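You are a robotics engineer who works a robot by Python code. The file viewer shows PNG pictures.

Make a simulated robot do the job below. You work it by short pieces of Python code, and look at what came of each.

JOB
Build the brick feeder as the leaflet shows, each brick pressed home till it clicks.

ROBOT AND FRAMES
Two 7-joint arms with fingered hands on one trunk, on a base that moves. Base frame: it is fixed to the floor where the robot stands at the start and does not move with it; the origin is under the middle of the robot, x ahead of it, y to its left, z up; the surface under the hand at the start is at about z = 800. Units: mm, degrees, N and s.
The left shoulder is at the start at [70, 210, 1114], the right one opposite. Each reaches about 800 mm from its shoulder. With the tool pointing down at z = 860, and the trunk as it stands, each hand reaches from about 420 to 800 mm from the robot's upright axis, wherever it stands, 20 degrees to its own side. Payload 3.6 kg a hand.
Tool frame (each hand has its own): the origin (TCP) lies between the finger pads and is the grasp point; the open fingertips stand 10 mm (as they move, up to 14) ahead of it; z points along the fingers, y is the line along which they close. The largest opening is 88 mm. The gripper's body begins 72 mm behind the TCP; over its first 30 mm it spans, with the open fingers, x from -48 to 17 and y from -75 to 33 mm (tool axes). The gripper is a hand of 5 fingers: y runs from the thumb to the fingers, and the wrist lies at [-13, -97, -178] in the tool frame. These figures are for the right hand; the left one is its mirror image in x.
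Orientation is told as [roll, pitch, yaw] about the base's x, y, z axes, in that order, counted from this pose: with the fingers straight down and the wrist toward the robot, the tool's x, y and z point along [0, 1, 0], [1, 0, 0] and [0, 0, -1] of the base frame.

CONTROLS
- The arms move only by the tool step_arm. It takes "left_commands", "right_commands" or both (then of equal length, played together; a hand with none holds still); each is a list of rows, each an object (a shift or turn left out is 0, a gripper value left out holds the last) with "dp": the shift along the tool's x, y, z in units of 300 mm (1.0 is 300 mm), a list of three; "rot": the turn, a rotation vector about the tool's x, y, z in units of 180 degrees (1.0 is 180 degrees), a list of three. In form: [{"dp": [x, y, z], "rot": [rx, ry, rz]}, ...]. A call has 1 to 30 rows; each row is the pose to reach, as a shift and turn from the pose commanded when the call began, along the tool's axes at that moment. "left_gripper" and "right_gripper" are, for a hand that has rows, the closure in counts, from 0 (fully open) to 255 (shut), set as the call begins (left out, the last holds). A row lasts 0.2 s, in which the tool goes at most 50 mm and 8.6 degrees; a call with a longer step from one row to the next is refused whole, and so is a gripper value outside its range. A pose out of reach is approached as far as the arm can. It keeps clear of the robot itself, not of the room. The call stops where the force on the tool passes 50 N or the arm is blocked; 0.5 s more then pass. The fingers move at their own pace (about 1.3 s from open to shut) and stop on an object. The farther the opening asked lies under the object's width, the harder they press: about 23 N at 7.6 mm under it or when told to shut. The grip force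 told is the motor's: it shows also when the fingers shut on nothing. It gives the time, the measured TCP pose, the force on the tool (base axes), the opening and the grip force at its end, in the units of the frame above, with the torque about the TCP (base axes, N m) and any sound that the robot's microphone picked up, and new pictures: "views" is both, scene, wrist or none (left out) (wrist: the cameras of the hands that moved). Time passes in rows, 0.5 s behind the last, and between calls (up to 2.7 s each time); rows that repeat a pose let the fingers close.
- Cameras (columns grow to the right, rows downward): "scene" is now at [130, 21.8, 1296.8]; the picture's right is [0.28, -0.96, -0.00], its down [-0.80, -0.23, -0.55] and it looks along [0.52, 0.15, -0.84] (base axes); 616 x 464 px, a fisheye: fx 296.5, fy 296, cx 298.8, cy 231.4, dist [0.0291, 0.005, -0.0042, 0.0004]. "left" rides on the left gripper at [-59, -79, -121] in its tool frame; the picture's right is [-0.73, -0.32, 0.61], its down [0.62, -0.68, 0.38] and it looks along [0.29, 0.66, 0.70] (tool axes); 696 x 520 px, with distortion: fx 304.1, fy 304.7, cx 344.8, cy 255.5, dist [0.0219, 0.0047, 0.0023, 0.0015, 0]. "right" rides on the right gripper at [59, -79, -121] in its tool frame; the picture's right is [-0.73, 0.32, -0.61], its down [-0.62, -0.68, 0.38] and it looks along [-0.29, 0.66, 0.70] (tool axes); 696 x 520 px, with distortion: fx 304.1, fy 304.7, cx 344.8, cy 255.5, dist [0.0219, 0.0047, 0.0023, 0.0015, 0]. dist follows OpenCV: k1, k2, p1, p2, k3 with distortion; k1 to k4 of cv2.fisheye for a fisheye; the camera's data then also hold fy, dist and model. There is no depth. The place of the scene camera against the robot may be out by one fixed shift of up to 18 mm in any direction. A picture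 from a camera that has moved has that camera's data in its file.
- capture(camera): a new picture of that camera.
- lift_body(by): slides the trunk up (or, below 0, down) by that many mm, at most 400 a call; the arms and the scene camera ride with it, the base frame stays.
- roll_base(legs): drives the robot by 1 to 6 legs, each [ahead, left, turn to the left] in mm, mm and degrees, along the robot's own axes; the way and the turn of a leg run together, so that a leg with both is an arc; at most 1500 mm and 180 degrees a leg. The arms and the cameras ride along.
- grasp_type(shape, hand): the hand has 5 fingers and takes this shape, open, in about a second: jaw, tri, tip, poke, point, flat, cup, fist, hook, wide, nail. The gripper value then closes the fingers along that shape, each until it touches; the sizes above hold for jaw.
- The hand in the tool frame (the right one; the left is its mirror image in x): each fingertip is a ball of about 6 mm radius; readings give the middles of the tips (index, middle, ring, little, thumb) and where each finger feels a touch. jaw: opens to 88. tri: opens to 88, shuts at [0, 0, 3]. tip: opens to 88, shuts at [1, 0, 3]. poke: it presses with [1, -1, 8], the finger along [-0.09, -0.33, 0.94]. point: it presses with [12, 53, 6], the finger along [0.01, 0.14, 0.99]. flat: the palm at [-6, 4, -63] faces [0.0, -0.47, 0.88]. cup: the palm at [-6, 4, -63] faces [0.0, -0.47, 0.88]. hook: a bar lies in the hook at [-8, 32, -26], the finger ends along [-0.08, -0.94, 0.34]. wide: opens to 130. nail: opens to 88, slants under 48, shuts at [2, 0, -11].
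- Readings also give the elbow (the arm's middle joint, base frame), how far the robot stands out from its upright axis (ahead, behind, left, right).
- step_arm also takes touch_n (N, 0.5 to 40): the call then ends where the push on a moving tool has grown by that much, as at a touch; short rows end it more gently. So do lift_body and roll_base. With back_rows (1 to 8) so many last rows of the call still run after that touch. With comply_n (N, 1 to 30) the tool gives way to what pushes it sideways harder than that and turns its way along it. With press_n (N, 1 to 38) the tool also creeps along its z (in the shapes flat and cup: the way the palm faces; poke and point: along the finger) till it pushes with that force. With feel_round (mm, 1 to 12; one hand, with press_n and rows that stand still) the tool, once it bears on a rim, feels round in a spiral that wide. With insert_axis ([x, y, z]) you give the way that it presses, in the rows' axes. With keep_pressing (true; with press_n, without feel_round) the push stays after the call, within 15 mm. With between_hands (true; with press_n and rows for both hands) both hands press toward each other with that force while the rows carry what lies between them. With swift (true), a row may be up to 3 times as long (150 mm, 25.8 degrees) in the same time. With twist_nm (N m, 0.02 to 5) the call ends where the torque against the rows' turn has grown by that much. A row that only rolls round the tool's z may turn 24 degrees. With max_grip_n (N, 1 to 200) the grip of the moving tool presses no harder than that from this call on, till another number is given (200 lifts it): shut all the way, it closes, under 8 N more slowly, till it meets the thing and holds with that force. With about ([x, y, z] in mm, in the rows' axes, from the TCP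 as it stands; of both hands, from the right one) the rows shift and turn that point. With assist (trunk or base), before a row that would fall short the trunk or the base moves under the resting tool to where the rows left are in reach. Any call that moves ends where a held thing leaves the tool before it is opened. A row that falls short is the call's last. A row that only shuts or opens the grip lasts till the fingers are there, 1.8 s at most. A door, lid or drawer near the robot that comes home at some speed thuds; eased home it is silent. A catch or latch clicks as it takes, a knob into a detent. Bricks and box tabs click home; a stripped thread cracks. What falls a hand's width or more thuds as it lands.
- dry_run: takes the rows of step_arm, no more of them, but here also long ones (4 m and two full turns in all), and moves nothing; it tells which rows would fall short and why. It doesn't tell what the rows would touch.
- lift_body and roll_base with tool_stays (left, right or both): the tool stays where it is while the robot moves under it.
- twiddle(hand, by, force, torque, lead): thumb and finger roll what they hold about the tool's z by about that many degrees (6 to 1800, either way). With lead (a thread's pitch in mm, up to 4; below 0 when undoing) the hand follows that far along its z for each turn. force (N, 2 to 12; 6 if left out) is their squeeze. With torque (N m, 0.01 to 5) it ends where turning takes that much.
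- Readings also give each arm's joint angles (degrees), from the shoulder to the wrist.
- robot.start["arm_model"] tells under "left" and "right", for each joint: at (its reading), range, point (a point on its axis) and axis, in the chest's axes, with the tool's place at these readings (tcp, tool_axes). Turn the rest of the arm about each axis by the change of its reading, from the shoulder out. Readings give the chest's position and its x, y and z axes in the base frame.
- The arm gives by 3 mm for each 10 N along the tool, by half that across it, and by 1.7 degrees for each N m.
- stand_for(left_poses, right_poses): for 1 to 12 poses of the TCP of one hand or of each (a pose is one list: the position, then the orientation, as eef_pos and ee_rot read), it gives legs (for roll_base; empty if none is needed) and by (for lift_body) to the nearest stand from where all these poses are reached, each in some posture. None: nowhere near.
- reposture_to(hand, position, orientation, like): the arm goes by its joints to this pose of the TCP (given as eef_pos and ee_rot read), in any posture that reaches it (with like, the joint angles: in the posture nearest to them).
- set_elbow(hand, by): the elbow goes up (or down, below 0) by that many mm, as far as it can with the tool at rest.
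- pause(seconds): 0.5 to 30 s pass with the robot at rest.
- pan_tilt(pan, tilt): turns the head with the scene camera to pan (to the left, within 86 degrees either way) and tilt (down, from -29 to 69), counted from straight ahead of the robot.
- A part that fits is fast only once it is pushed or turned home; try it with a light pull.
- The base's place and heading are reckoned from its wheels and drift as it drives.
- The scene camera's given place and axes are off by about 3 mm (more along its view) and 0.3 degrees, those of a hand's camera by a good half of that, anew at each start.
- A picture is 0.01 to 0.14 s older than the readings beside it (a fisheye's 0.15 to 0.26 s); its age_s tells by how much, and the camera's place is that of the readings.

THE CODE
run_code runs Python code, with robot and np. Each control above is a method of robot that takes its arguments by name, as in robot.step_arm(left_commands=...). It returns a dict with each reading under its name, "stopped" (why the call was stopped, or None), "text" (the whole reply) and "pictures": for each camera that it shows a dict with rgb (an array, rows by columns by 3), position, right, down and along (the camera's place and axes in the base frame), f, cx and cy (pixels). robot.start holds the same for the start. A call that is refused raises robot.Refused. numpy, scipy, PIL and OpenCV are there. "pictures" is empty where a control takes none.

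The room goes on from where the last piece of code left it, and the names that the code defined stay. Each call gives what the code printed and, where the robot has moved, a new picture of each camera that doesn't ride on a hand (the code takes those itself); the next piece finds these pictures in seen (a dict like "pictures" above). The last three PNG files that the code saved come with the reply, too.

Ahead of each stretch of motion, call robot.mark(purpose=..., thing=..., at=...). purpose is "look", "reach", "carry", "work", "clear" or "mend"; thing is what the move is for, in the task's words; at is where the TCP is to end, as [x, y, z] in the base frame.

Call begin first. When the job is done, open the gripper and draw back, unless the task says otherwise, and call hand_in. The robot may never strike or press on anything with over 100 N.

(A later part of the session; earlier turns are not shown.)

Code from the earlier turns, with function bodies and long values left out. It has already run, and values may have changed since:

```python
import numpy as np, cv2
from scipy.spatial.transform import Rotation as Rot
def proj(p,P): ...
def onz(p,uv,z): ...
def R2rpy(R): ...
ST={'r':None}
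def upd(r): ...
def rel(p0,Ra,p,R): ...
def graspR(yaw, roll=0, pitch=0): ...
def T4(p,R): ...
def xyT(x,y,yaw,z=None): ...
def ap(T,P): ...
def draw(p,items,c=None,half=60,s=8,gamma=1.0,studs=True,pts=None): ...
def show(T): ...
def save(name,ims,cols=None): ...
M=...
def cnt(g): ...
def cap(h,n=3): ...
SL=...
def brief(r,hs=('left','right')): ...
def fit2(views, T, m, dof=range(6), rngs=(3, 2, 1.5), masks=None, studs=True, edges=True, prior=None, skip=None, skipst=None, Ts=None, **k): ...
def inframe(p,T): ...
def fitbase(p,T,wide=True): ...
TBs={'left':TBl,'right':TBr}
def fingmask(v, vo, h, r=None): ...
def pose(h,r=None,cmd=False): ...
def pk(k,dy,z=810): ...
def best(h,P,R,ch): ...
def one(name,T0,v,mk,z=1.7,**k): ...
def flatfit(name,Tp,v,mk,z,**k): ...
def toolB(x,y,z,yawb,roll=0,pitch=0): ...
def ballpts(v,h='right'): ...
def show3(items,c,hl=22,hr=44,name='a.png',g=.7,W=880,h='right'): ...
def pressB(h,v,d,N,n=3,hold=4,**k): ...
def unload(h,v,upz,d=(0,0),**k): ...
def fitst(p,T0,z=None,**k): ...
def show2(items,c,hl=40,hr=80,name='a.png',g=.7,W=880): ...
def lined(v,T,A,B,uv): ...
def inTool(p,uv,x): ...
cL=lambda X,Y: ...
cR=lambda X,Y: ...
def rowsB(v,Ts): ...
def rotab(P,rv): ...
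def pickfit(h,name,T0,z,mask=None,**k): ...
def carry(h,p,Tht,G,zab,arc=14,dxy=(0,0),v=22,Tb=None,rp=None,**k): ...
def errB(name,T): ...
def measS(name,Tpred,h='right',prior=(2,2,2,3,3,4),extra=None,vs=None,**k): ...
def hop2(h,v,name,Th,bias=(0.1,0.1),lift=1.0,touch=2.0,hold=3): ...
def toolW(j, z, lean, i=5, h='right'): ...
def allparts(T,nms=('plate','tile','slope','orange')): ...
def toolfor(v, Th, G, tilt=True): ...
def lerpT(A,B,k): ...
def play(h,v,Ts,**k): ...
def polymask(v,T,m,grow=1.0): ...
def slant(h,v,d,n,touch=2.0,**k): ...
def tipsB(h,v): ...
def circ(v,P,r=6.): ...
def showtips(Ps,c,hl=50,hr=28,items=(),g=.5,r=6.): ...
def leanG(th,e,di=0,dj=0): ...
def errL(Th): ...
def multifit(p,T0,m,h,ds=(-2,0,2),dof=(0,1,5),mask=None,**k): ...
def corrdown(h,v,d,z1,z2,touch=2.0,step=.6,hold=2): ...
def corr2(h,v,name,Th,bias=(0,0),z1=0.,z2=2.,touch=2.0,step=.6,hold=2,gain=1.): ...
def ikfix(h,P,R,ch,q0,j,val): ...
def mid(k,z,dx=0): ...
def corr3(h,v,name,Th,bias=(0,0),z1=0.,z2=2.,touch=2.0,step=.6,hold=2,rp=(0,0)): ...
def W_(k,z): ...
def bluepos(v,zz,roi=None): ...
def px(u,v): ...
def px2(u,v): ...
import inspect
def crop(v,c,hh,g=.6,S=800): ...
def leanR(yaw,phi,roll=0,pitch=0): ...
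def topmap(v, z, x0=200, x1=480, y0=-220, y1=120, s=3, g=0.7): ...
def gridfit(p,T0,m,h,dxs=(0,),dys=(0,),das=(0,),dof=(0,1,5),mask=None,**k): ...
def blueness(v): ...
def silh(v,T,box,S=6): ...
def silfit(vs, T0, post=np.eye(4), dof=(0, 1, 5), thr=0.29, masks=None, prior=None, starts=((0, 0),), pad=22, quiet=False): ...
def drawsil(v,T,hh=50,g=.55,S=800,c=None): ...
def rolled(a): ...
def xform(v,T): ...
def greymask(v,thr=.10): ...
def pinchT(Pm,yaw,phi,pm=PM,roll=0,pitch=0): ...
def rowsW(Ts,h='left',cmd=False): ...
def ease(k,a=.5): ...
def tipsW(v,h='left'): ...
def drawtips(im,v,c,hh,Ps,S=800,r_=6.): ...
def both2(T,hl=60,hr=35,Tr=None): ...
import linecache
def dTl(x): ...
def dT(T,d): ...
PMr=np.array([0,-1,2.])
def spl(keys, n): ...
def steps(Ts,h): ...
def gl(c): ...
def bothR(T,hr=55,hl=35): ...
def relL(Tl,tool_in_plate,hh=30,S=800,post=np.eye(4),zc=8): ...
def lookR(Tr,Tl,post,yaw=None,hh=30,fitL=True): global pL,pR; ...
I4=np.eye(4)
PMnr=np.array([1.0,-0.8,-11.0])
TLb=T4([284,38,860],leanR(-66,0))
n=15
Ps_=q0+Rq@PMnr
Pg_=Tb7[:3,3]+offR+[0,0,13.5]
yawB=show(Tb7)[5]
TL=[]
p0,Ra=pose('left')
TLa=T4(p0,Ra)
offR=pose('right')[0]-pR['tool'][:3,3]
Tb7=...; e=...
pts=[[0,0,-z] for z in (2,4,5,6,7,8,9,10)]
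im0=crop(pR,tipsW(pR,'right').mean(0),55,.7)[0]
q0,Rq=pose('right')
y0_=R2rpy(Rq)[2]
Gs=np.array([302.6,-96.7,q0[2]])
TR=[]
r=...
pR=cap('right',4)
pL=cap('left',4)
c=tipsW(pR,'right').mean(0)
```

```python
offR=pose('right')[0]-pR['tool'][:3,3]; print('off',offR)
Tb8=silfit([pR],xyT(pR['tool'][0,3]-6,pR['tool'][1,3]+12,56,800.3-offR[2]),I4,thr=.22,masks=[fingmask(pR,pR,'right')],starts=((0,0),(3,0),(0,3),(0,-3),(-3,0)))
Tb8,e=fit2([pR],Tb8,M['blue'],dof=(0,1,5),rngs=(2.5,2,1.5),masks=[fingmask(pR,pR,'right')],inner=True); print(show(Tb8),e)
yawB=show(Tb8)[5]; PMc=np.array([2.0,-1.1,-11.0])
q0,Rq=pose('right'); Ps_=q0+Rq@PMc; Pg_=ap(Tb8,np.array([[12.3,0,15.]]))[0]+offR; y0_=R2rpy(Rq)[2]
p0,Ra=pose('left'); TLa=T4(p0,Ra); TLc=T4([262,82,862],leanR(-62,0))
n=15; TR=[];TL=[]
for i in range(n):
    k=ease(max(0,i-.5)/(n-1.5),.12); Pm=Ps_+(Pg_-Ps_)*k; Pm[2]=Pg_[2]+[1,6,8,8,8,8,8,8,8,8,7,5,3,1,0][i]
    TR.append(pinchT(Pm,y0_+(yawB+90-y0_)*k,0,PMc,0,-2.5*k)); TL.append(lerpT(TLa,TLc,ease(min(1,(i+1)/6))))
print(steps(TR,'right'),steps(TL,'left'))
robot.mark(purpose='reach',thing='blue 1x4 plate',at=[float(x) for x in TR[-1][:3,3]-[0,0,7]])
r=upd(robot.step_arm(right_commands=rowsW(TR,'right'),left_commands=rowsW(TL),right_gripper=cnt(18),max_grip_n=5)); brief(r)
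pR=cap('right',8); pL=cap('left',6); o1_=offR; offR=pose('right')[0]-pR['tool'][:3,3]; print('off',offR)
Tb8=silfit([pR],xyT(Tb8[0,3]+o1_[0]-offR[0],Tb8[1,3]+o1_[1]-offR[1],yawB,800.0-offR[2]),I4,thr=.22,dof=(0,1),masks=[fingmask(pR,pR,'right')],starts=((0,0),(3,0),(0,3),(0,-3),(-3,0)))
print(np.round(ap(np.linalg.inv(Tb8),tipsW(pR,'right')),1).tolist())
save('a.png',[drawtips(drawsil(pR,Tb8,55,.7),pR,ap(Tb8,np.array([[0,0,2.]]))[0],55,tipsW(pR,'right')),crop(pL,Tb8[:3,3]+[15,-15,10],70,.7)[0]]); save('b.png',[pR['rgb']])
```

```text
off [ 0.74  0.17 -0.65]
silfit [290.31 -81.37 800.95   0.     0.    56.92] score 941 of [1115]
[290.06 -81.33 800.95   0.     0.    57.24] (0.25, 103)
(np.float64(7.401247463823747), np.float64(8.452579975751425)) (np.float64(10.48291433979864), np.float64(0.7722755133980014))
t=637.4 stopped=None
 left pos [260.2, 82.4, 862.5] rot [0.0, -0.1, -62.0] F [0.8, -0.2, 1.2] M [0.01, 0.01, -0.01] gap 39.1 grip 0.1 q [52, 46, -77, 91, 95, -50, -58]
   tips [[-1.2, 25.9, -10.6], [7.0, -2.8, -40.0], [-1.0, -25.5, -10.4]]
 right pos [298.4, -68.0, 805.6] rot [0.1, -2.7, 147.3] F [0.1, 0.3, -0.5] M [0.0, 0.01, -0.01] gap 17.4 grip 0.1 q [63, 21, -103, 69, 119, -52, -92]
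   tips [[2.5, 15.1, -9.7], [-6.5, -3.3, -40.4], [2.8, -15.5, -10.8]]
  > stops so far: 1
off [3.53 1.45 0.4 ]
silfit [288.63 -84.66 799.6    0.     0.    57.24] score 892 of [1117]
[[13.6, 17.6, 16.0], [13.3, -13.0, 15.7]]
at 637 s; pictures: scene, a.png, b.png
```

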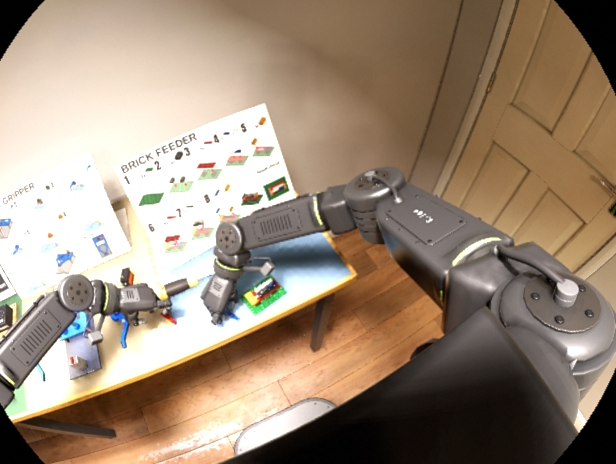

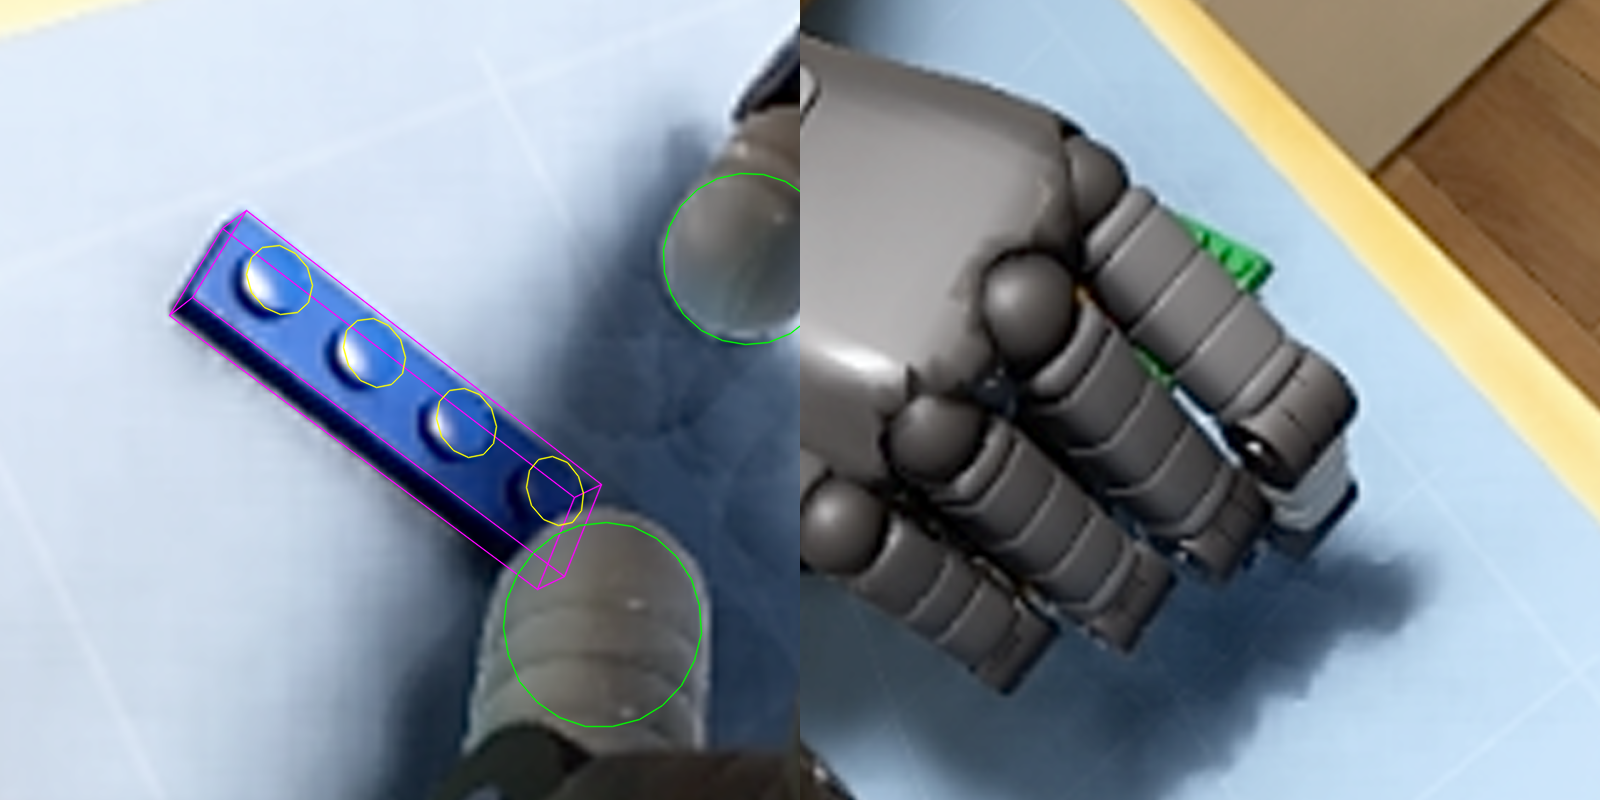

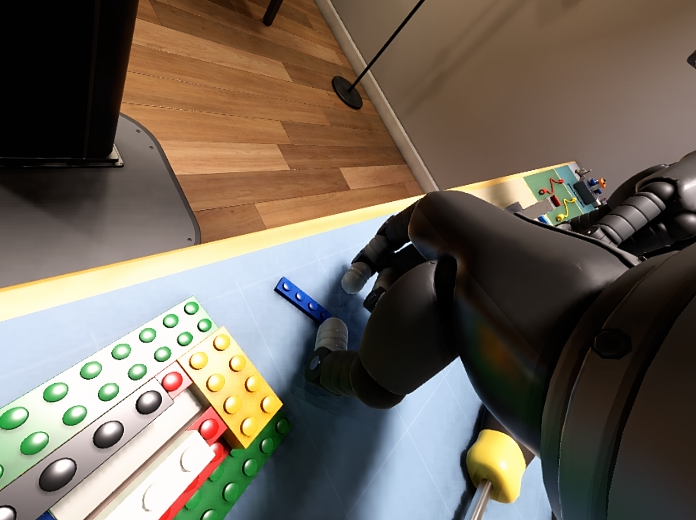

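```python
q0,Rq=pose('right'); d=Tb8[:3,:3]@np.array([-1.2,-2.0,0])
pts=[d*.7+[0,0,-2]]+[d+[0,0,-z] for z in (4.5,6.5,7.5,8.5,9.5,10.5,11.5,12.5)]
r=upd(robot.step_arm(right_commands=[rel(q0,Rq,q0+q,Rq) for q in pts],touch_n=2.0)); brief(r,('right',))
pR=cap('right',10); offR=pose('right')[0]-pR['tool'][:3,3]; print('off',offR)
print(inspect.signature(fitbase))
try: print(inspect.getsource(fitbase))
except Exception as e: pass
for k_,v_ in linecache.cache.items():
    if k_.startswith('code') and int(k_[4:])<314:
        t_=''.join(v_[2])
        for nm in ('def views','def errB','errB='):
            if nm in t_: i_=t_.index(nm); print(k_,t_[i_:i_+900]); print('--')
print({k:show(v) for k,v in SL.items()})
save('b.png',[pR['rgb']])
```

```text
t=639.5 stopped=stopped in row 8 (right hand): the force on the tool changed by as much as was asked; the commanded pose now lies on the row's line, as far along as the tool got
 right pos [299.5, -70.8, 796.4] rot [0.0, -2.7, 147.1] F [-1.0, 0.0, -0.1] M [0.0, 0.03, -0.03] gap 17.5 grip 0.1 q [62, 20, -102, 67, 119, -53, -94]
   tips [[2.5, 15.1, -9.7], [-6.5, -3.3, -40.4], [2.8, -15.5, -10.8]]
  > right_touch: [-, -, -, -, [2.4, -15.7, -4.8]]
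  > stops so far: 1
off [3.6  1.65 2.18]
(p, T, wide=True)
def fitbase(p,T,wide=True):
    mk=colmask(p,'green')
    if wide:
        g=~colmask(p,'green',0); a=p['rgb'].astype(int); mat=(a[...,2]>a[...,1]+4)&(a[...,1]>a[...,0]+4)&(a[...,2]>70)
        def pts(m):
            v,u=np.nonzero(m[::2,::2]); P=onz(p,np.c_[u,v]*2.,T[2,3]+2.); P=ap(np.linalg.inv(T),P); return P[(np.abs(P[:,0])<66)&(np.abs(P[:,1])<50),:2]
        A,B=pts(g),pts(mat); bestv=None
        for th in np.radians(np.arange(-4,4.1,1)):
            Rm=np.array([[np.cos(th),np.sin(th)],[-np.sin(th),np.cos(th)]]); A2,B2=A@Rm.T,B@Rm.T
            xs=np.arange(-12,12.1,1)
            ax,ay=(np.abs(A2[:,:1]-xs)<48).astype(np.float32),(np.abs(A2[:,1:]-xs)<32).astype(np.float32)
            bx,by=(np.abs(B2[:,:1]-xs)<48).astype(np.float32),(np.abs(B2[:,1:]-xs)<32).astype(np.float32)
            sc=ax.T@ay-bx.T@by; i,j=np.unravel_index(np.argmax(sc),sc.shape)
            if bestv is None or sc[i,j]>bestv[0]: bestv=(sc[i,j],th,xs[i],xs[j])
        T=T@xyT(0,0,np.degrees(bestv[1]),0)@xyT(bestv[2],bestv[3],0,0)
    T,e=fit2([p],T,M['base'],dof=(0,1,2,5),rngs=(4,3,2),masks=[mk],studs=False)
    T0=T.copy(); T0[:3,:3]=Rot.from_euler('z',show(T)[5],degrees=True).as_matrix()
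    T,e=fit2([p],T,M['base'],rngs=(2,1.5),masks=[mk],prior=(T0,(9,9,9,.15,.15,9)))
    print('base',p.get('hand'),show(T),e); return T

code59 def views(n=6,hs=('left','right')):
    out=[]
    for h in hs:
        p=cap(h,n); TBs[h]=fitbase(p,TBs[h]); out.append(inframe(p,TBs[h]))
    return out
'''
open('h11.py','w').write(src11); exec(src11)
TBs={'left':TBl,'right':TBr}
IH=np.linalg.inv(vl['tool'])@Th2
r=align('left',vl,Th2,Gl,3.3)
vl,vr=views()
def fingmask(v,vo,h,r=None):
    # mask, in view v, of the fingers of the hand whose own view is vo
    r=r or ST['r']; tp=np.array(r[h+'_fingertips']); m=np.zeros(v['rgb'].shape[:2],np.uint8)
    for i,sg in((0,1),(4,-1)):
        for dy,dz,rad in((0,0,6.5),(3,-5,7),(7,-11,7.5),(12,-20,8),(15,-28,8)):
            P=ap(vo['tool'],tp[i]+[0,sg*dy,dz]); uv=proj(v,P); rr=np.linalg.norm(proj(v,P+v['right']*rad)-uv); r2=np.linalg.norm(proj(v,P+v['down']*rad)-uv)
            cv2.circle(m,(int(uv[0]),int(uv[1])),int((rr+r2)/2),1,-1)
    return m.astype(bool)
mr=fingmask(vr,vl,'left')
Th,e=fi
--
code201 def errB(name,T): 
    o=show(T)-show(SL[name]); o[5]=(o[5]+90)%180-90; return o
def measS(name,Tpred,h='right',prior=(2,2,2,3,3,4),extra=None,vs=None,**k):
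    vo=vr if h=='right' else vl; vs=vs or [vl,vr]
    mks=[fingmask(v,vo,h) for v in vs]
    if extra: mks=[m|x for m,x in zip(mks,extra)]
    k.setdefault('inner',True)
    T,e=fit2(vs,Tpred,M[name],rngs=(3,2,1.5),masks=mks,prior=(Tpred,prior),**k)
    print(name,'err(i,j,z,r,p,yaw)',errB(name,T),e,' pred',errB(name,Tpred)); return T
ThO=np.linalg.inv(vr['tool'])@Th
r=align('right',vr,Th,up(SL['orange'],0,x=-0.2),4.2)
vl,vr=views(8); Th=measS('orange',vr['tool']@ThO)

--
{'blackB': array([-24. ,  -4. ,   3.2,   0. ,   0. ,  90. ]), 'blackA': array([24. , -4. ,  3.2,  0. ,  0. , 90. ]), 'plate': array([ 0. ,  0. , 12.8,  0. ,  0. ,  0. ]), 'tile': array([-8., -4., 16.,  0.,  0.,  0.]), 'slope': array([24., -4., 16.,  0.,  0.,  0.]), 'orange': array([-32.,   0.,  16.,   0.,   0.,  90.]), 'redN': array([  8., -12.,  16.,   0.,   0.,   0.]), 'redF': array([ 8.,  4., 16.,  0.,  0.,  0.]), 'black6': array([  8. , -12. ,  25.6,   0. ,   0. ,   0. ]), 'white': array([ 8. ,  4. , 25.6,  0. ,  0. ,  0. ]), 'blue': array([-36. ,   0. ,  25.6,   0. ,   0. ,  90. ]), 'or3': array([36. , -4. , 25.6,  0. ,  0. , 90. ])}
at 640 s; pictures: scene, b.png
```

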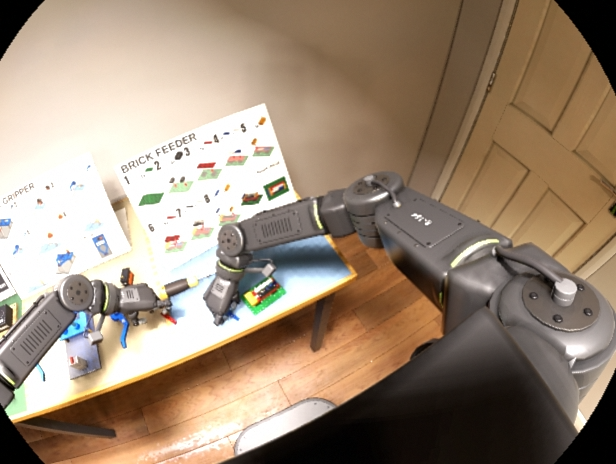

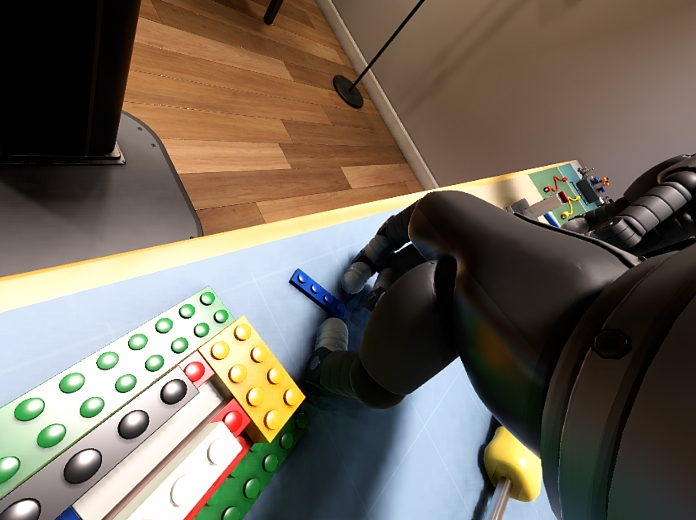

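```python
Tg0=TBs['right'].copy(); Tg0[:3,3]+=[-1.5,-3,0]
TBr_=fitbase(pR,Tg0)
vr=inframe(pR,TBr_); print('tool in base',show(vr['tool']))
mkR=fingmask(vr,vr,'right')
for nm in ('orange','black6','white'):
    T_,e=fit2([vr],SL[nm],M[nm],dof=(0,1,5),rngs=(3,2,1.5),masks=[mkR],inner=True); print(nm,np.round(errB(nm,T_),2),e)
Tq=np.linalg.inv(TBr_)@Tb8; Tq=xyT(Tq[0,3],Tq[1,3],show(Tq)[5],0)
Tq=silfit([vr],Tq,I4,thr=.24,masks=[mkR],starts=((0,0),(2,0),(0,2),(0,-2),(-2,0)))
Tq,e=fit2([vr],Tq,M['blue'],dof=(0,1,5),rngs=(2.5,2,1.5),masks=[mkR],inner=True); print('plate',show(Tq),e)
print(np.round(ap(np.linalg.inv(Tq),tipsW(vr,'right')),1).tolist())
save('a.png',[np.array(draw(vr,[(SL['orange'],M['orange']),(SL['black6'],M['black6']),(SL['white'],M['white']),(Tq,M['blue']),(I4,M['base'])],c=(230,370),half=150,s=4,gamma=.8))])
```

```text
base right [ 344.46 -152.06  794.66    0.02    0.03  -51.95] (0.35, 112)
tool in base [-92.62  10.83  -0.48 177.3    0.13 -70.93]
orange [-0.21 -0.59  0.    0.    0.    0.12] (0.41, 157)
black6 [ 0.42 -0.38  0.    0.    0.    0.19] (0.29, 82)
white [ 0.2  -0.1   0.    0.    0.    0.28] (0.16, 55)
silfit [-89.8   -2.21   0.     0.     0.   109.21] score 975 of [1089]
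plate [-89.4   -2.56   0.     0.     0.   108.56] (0.15, 102)
[[11.1, 13.4, 9.9], [11.0, -17.2, 9.6]]
at 640 s; pictures: a.png
```

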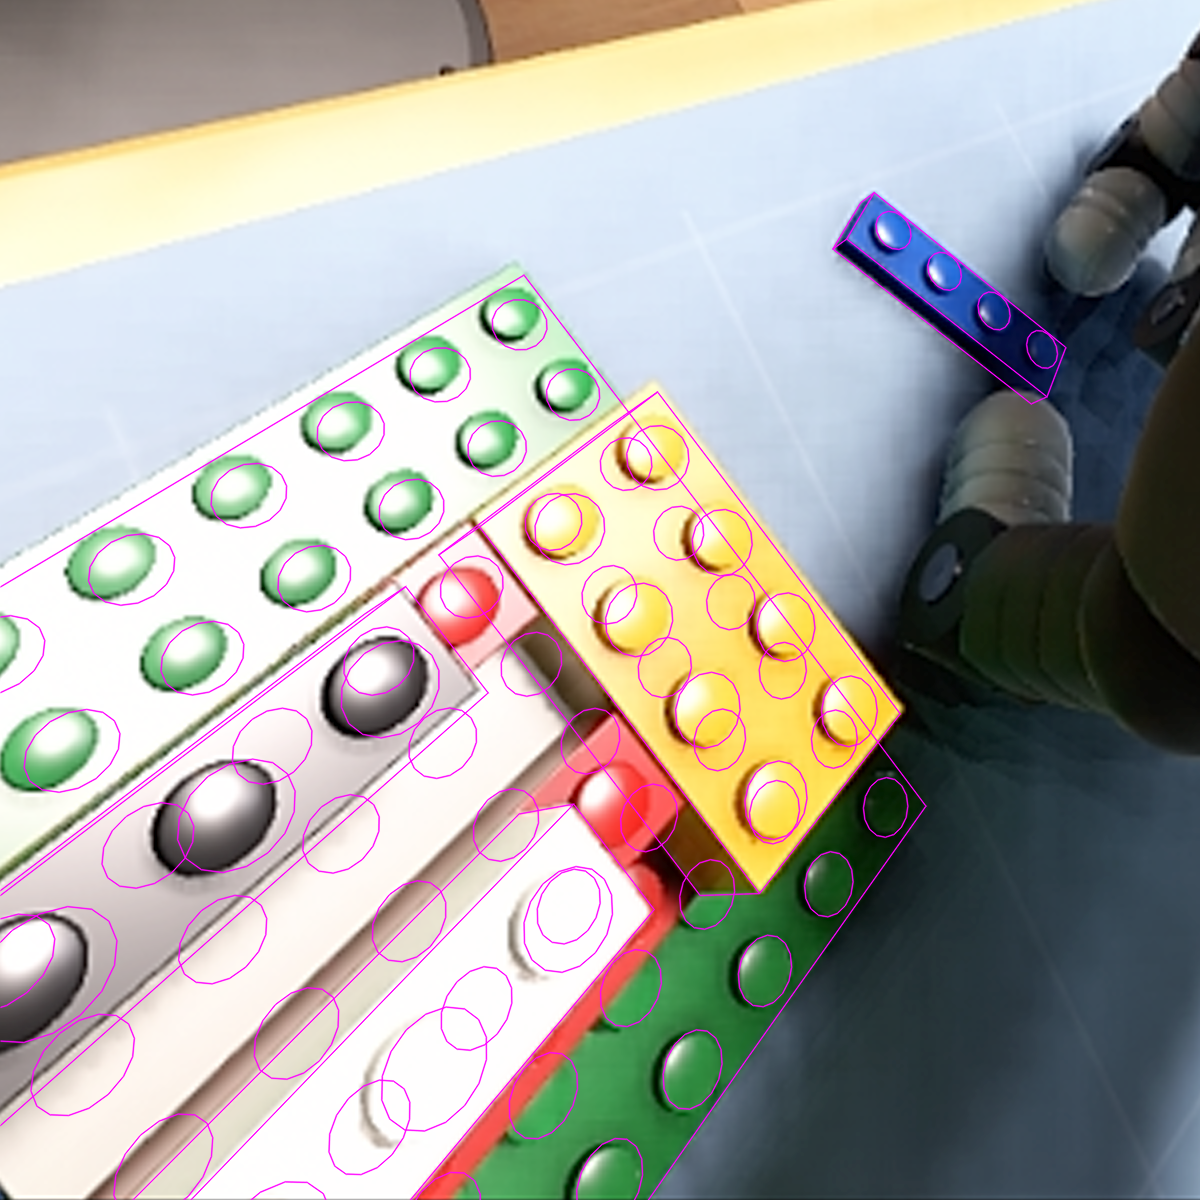

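```python
import inspect
vr=cap('right',8)
print(vr.keys()); print(show(vr['tool']))
brief(ST['r'])
sc=robot.capture(camera='scene')
print(sc.keys())
im=cv2.resize((255*(vr['rgb']/255.)**.7).astype(np.uint8),None,fx=2,fy=2,interpolation=cv2.INTER_CUBIC)
save('a.png',[im])
s=sc['pictures']['scene']['rgb'] if 'pictures' in sc else sc['rgb']
save('b.png',[cv2.resize(s,None,fx=2,fy=2,interpolation=cv2.INTER_CUBIC)])
print(SL.keys(), M.keys()); print(show(Tq)); print(PMr,PMnr,PMc)
```

```text
dict_keys(['position', 'right', 'down', 'along', 'f', 'cx', 'cy', 'fy', 'dist', 'model', 'age_s', 'rgb', 'f32', 'tool', 'hand'])
[ 295.9   -72.45  794.22  177.28    0.16 -122.87]
t=639.5 stopped=stopped in row 8 (right hand): the force on the tool changed by as much as was asked; the commanded pose now lies on the row's line, as far along as the tool got
 left pos [260.3, 82.5, 862.4] rot [0.0, -0.1, -62.0] F [0.1, -0.9, -0.2] M [0.0, -0.03, 0.03] gap 39.1 grip 0.1 q [52, 46, -77, 91, 95, -50, -58]
   tips [[-1.2, 25.9, -10.6], [7.0, -2.8, -40.0], [-1.0, -25.5, -10.4]]
 right pos [299.5, -70.8, 796.4] rot [0.0, -2.7, 147.1] F [-1.0, 0.0, -0.1] M [0.0, 0.03, -0.03] gap 17.5 grip 0.1 q [62, 20, -102, 67, 119, -53, -94]
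   tips [[2.5, 15.1, -9.7], [-6.5, -3.3, -40.4], [2.8, -15.5, -10.8]]
  > right_touch: [-, -, -, -, [2.4, -15.7, -4.8]]
  > stops so far: 1
dict_keys(['stopped', 'text', 'taken', 'pictures'])
dict_keys(['blackB', 'blackA', 'plate', 'tile', 'slope', 'orange', 'redN', 'redF', 'black6', 'white', 'blue', 'or3']) dict_keys(['base', 'blackA', 'blackB', 'plate', 'tile', 'slope', 'orange', 'redA', 'redB', 'white', 'black6', 'blue', 'or3', 'red6', 'redN', 'redF'])
[-89.4   -2.56   0.     0.     0.   108.56]
[ 0. -1.  2.] [  1.   -0.8 -11. ] [  2.   -1.1 -11. ]
at 640 s; pictures: a.png, b.png
```

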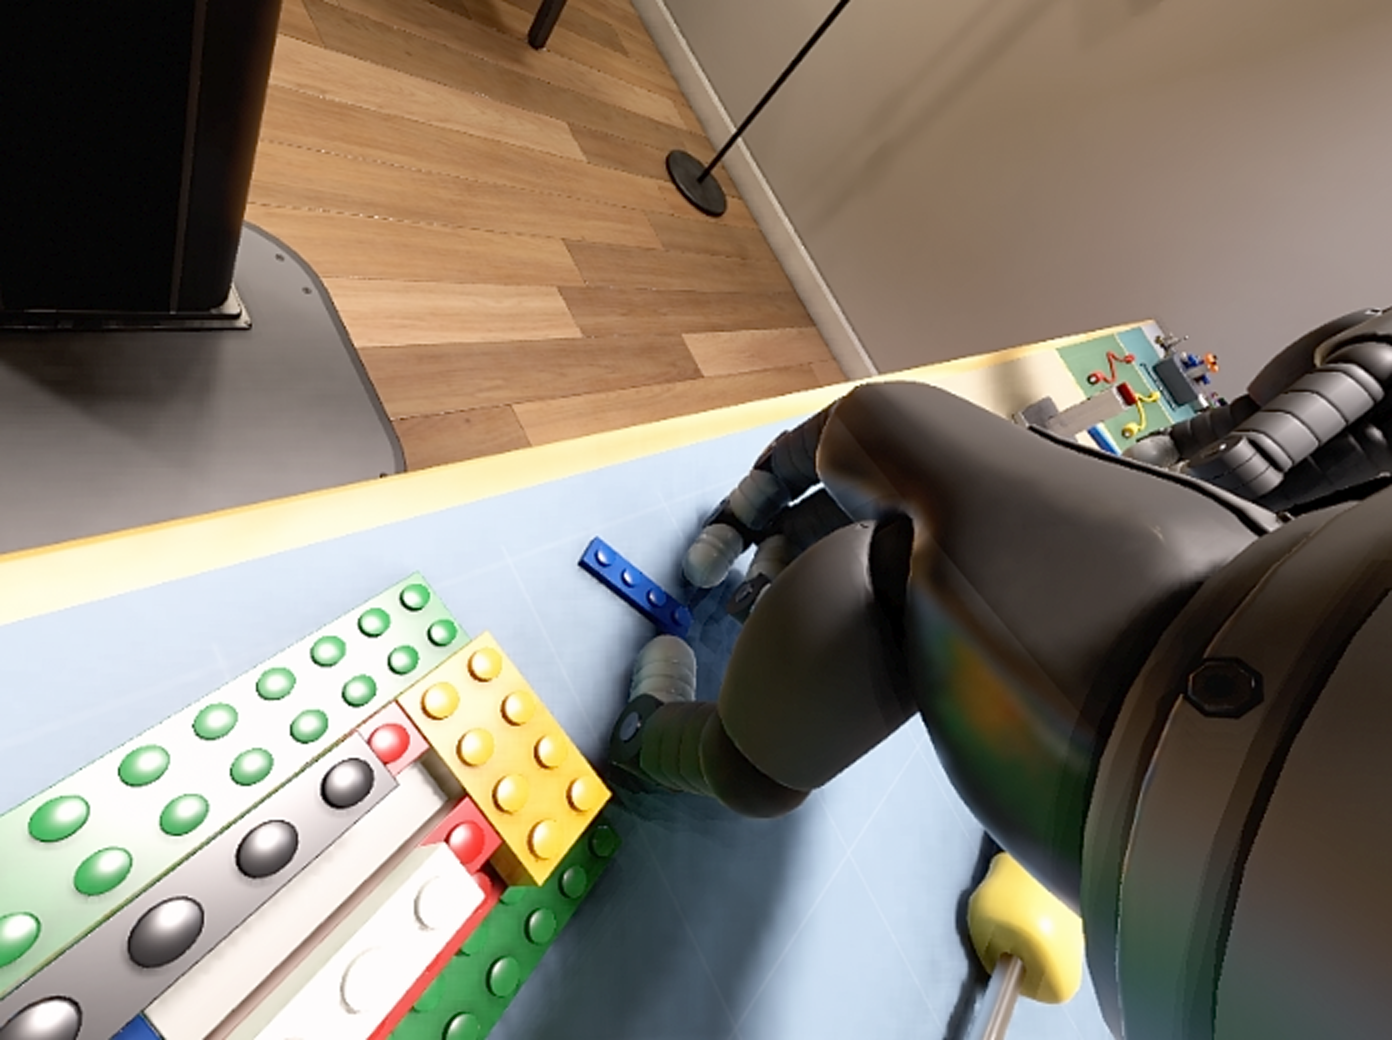

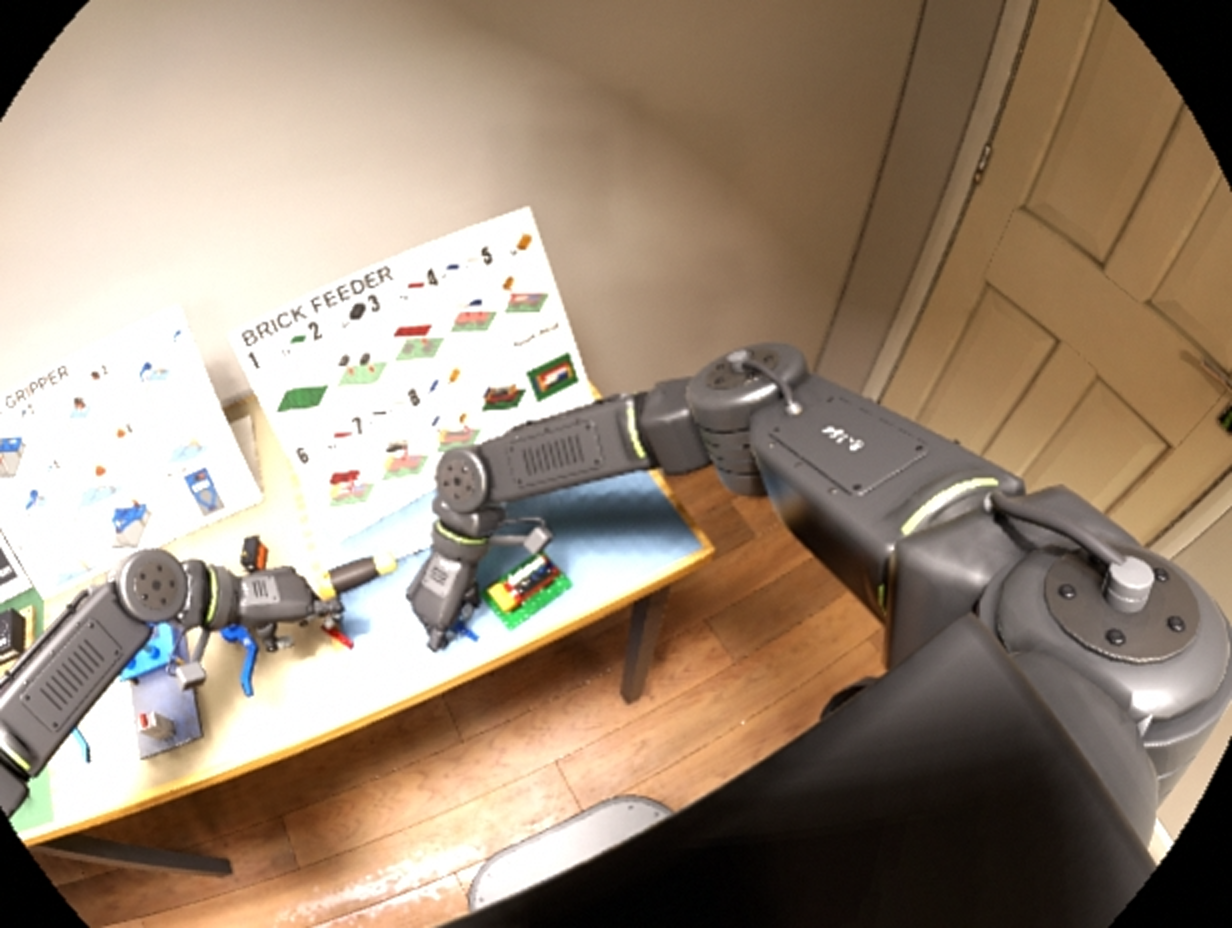

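```python
from scipy.optimize import least_squares
print(type(M['orange']), M['orange'].keys() if isinstance(M['orange'],dict) else len(M['orange']))
for k in SL: print(k,show(SL[k]) if hasattr(SL[k],'shape') and SL[k].shape==(4,4) else SL[k])
g=[((415,595),(-44,-28)),((373,621),(-36,-28)),((327,650),(-28,-28)),((275,683),(-20,-28)),((215,720),(-12,-28)),((143,765),(-4,-28)),((59,817),(4,-28)),
((442,632),(-44,-20)),((403,660),(-36,-20)),((358,690),(-28,-20)),((308,726),(-20,-20)),((251,766),(-12,-20)),((184,813),(-4,-20)),((103,870),(4,-20))]
o=[((485,663),(-36,-12)),((516,707),(-36,-4)),((549,749),(-36,4)),((582,794),(-36,12)),((440,700),(-28,-12)),((474,746),(-28,-4)),((510,793),(-28,4)),((543,838),(-28,12)),((390,741),(-20,-12)),((465,843),(-20,4))]
b=[((347,783),(-12,-12)),((267,849),(-4,-12)),((166,931),(4,-12))]
uv=np.array([a for a,_ in g+o+b])/2.-.25
P3=np.array([(*c,3.2+.9) for _,c in g]+[(*c,25.6+.9) for _,c in o]+[(*c,35.2+.9) for _,c in b])
def mkT(x): return T4(x[:3],Rot.from_euler('xyz',x[3:],degrees=True).as_matrix())
f=lambda x:(proj(vr,ap(mkT(x),P3))-uv).ravel()
s=least_squares(f,[344.5,-152.1,797,0,0,-52]); print(np.round(s.x,2),np.sqrt(np.mean(s.fun**2)))
print(np.round(s.fun.reshape(-1,2),1).tolist())
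f2=lambda x:f(np.r_[x[:3],0,0,x[3]])
s2=least_squares(f2,[344.5,-152.1,797,-52]); print(np.round(s2.x,2),np.sqrt(np.mean(s2.fun**2)))
print(M['orange'])
```

```text
<class 'dict'> dict_keys(['E', 'st', 'l', 'w', 'h'])
blackB [-24.   -4.    3.2   0.    0.   90. ]
blackA [24.  -4.   3.2  0.   0.  90. ]
plate [ 0.   0.  12.8  0.   0.   0. ]
tile [-8. -4. 16.  0.  0.  0.]
slope [24. -4. 16.  0.  0.  0.]
orange [-32.   0.  16.   0.   0.  90.]
redN [  8. -12.  16.   0.   0.   0.]
redF [ 8.  4. 16.  0.  0.  0.]
black6 [  8.  -12.   25.6   0.    0.    0. ]
white [ 8.   4.  25.6  0.   0.   0. ]
blue [-36.    0.   25.6   0.    0.   90. ]
or3 [36.  -4.  25.6  0.   0.  90. ]
[ 344.16 -153.41  797.1    -0.56    0.01  -51.68] 0.3988344982737007
[[-0.5, 0.5], [0.2, 0.2], [0.2, -0.0], [0.0, -0.2], [-0.3, 0.2], [0.3, -0.2], [-0.1, 0.1], [-0.4, -0.2], [-0.3, -0.5], [0.3, -0.1], [0.3, -0.5], [-0.0, -0.2], [-0.2, 0.1], [0.1, -0.1], [-0.2, 0.5], [0.7, 0.1], [0.5, 0.6], [0.1, -0.5], [-0.2, 0.2], [0.5, 0.3], [0.0, -0.2], [0.9, 0.2], [-1.4, 0.9], [-0.6, -0.5], [-0.0, -0.1], [0.0, -0.4], [0.2, -0.0]]
[ 344.32 -153.36  797.37  -51.73] 0.5332889937372672
{'E': [(array([-15.9,  -7.9,   0. ]), array([15.9, -7.9,  0. ]), array([ 0., -1.,  0.]), array([ 0.,  0., -1.])), (array([-15.9,  -7.9,   9.6]), array([15.9, -7.9,  9.6]), array([ 0., -1.,  0.]), array([0., 0., 1.])), (array([-15.9,   7.9,   0. ]), array([15.9,  7.9,  0. ]), array([0., 1., 0.]), array([ 0.,  0., -1.])), (array([-15.9,   7.9,   9.6]), array([15.9,  7.9,  9.6]), array([0., 1., 0.]), array([0., 0., 1.])), (array([-15.9,  -7.9,   0. ]), array([-15.9,   7.9,   0. ]), array([-1.,  0.,  0.]), array([ 0.,  0., -1.])), (array([-15.9,  -7.9,   9.6]), array([-15.9,   7.9,   9.6]), array([-1.,  0.,  0.]), array([0., 0., 1.])), (array([-15.9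,  -7.9,   0. ]), array([-15.9,  -7.9,   9.6]), array([-1.,  0.,  0.]), array([ 0., -1.,  0.])), (array([-15.9,   7.9,   0. ]), array([-15.9,   7.9,   9.6]), array([-1.,  0.,  0.]), array([0., 1., 0.])), (array([15.9, -7.9,  0. ]), array([15.9,  7.9,  0. ]), array([1., 0., 0.]), array([ 0.,  0., -1.])), (array([15.9, -7.9,  9.6]), array([15.9,  7.9,  9.6]), array([1., 0., 0.]), array([0., 0., 1.])), (array([15.9, -7.9,  0. ]), array([15.9, -7.9,  9.6]), array([1., 0., 0.]), array([ 0., -1.,  0.])), (array([15.9,  7.9,  0. ]), array([15.9,  7.9,  9.6]), array([1., 0., 0.]), array([0., 1., 0.]))], 'st': array([[-12. ,  -4. ,   9.6],
       [-12. ,   4. ,   9.6],
       [ -4. ,  -4. ,   9.6],
       [ -4. ,   4. ,   9.6],
       [  4. ,  -4. ,   9.6],
       [  4. ,   4. ,   9.6],
       [ 12. ,  -4. ,   9.6],
       [ 12. ,   4. ,   9.6]]), 'l': 31.8, 'w': 15.8, 'h': 9.6}
at 640 s; pictures: none, as the robot has not moved
```

```python
TBr_=mkT(s.x); TBs['right']=TBr_
pR=vr
v=inframe(vr,TBr_); print('tool',show(v['tool']))
print('tips',np.round(tipsW(v,'right'),1))
# plate studs
uvp=np.array([(603,557),(629,577),(655,597),(680,615)])/2.-.25
r_=silfit([v],xyT(-87,-2,108.6,0),I4,dof=(0,1,5))
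print(r_)
```

```text
tool [-93.45  12.36  -2.78 177.48   0.68 -71.19]
tips [[-106.5    5.1    7.5]
 [ -77.4   14.7    7.3]]
silfit [-88.81  -0.8    0.     0.     0.   110.41] score 880 of [1127]
[[ -0.35  -0.94   0.   -88.81]
 [  0.94  -0.35   0.    -0.8 ]
 [  0.     0.     1.     0.  ]
 [  0.     0.     0.     1.  ]]
at 640 s; pictures: none, as the robot has not moved
```

```python
Tq=r_
im=drawsil(v,Tq,hh=60)
c=ap(Tq,np.array([[0,0,2.]]))[0]
im=drawtips(im,v,c,60,tipsW(v,'right'))
im0,_,_=crop(v,c,60,.55,800)
save('a.png',[im,im0])
print(np.round(ap(np.linalg.inv(Tq),tipsW(v,'right')),1))
```

```text
[[ 11.7  14.5   7.5]
 [ 10.6 -16.1   7.3]]
at 640 s; pictures: a.png
```

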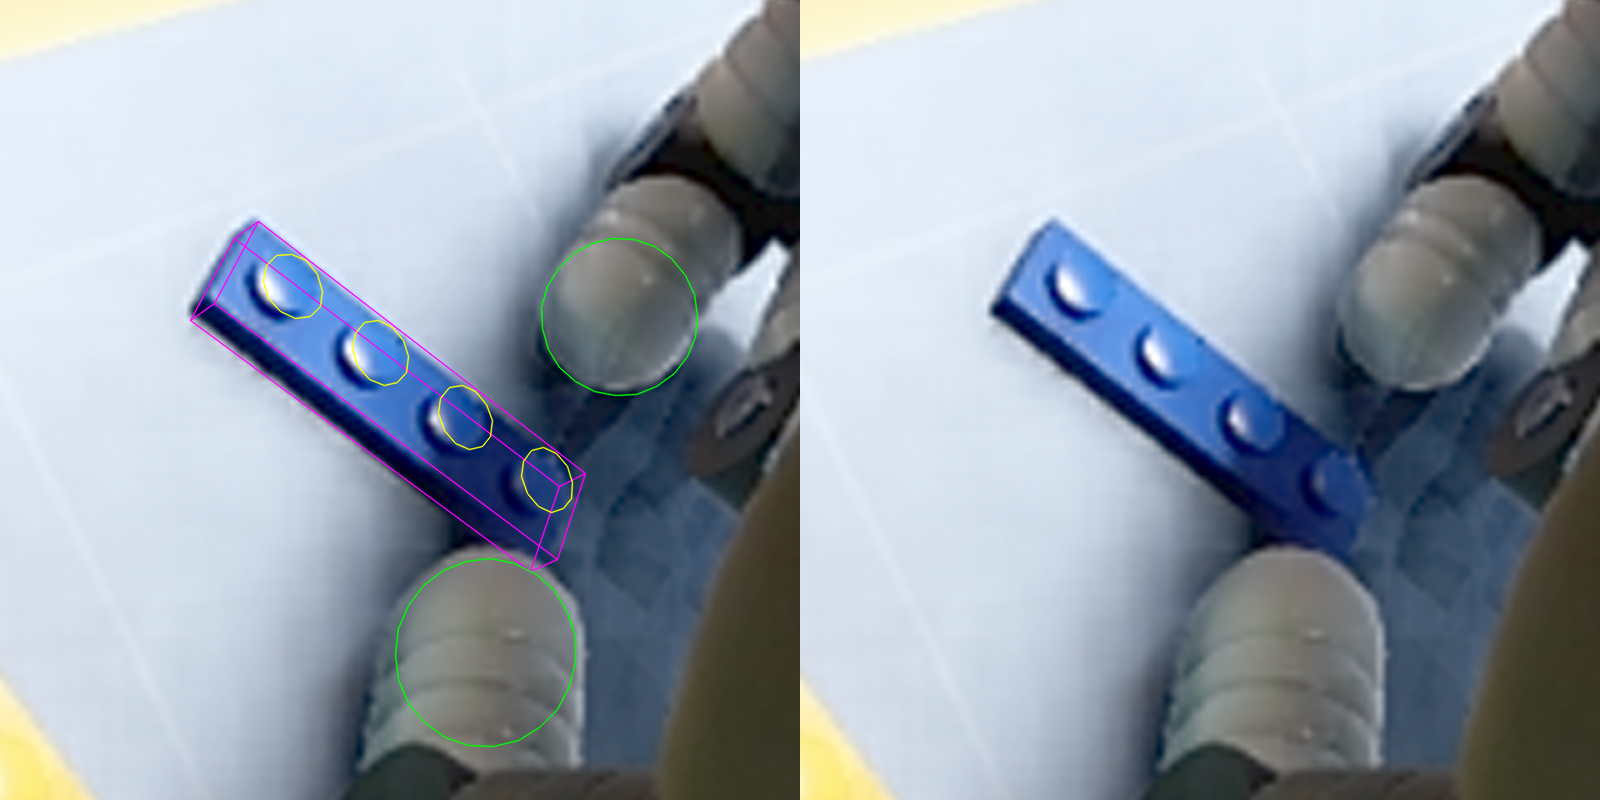

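```python
vl=cap('left',6)
def ray(p,uv):
    P1=onz(p,np.array([uv],float),p['position'][2]-100)[0]; d=P1-np.array(p['position']); return np.array(p['position']),d/np.linalg.norm(d)
vt=xform(vr,np.linalg.inv(vr['tool']))
def onx(uv,x):
    o,d=ray(vr,uv); Ti=np.linalg.inv(vr['tool']); o=ap(Ti,np.array([o]))[0]; d=Ti[:3,:3]@d
    return o+d*(x-o[0])/d[0]
for nm,uv,x in [('thumb ball',(665,665),2.8),('thumb j',(662,735),2.8),('index ball',(705,565),2.5),('ij1',(757,495),3),('ij2',(800,455),3.5)]:
    print(nm,np.round(onx((uv[0]/2-.25,uv[1]/2-.25),x),1))
im=cv2.resize((255*(vl['rgb']/255.)**.6).astype(np.uint8),None,fx=2,fy=2,interpolation=cv2.INTER_CUBIC)
save('a.png',[im])
im0,_,_=crop(v,c+[8,10,0],110,.5,1100)
save('b.png',[im0])
```

```text
Traceback (most recent call last):
  File "code388", line 3, in ray
    P1=onz(p,np.array([uv],float),p['position'][2]-100)[0]; d=P1-np.array(p['position']); return np.array(p['position']),d/np.linalg.norm(d)
       ~~~^^^^^^^^^^^^^^^^^^^^^^^^^^^^^^^^^^^^^^^^^^^^^
  File "code388", line 3, in ray
    P1=onz(p,np.array([uv],float),p['position'][2]-100)[0]; d=P1-np.array(p['position']); return np.array(p['position']),d/np.linalg.norm(d)
       ~~~^^^^^^^^^^^^^^^^^^^^^^^^^^^^^^^^^^^^^^^^^^^^^
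  File "code388", line 3, in ray
    P1=onz(p,np.array([uv],float),p['position'][2]-100)[0]; d=P1-np.array(p['position']); return np.array(p['position']),d/np.linalg.norm(d)
       ~~~^^^^^^^^^^^^^^^^^^^^^^^^^^^^^^^^^^^^^^^^^^^^^
ValueError: setting an array element with a sequence. The requested array would exceed the maximum number of dimension of 64.
at 640 s; pictures: none, as the robot has not moved
```

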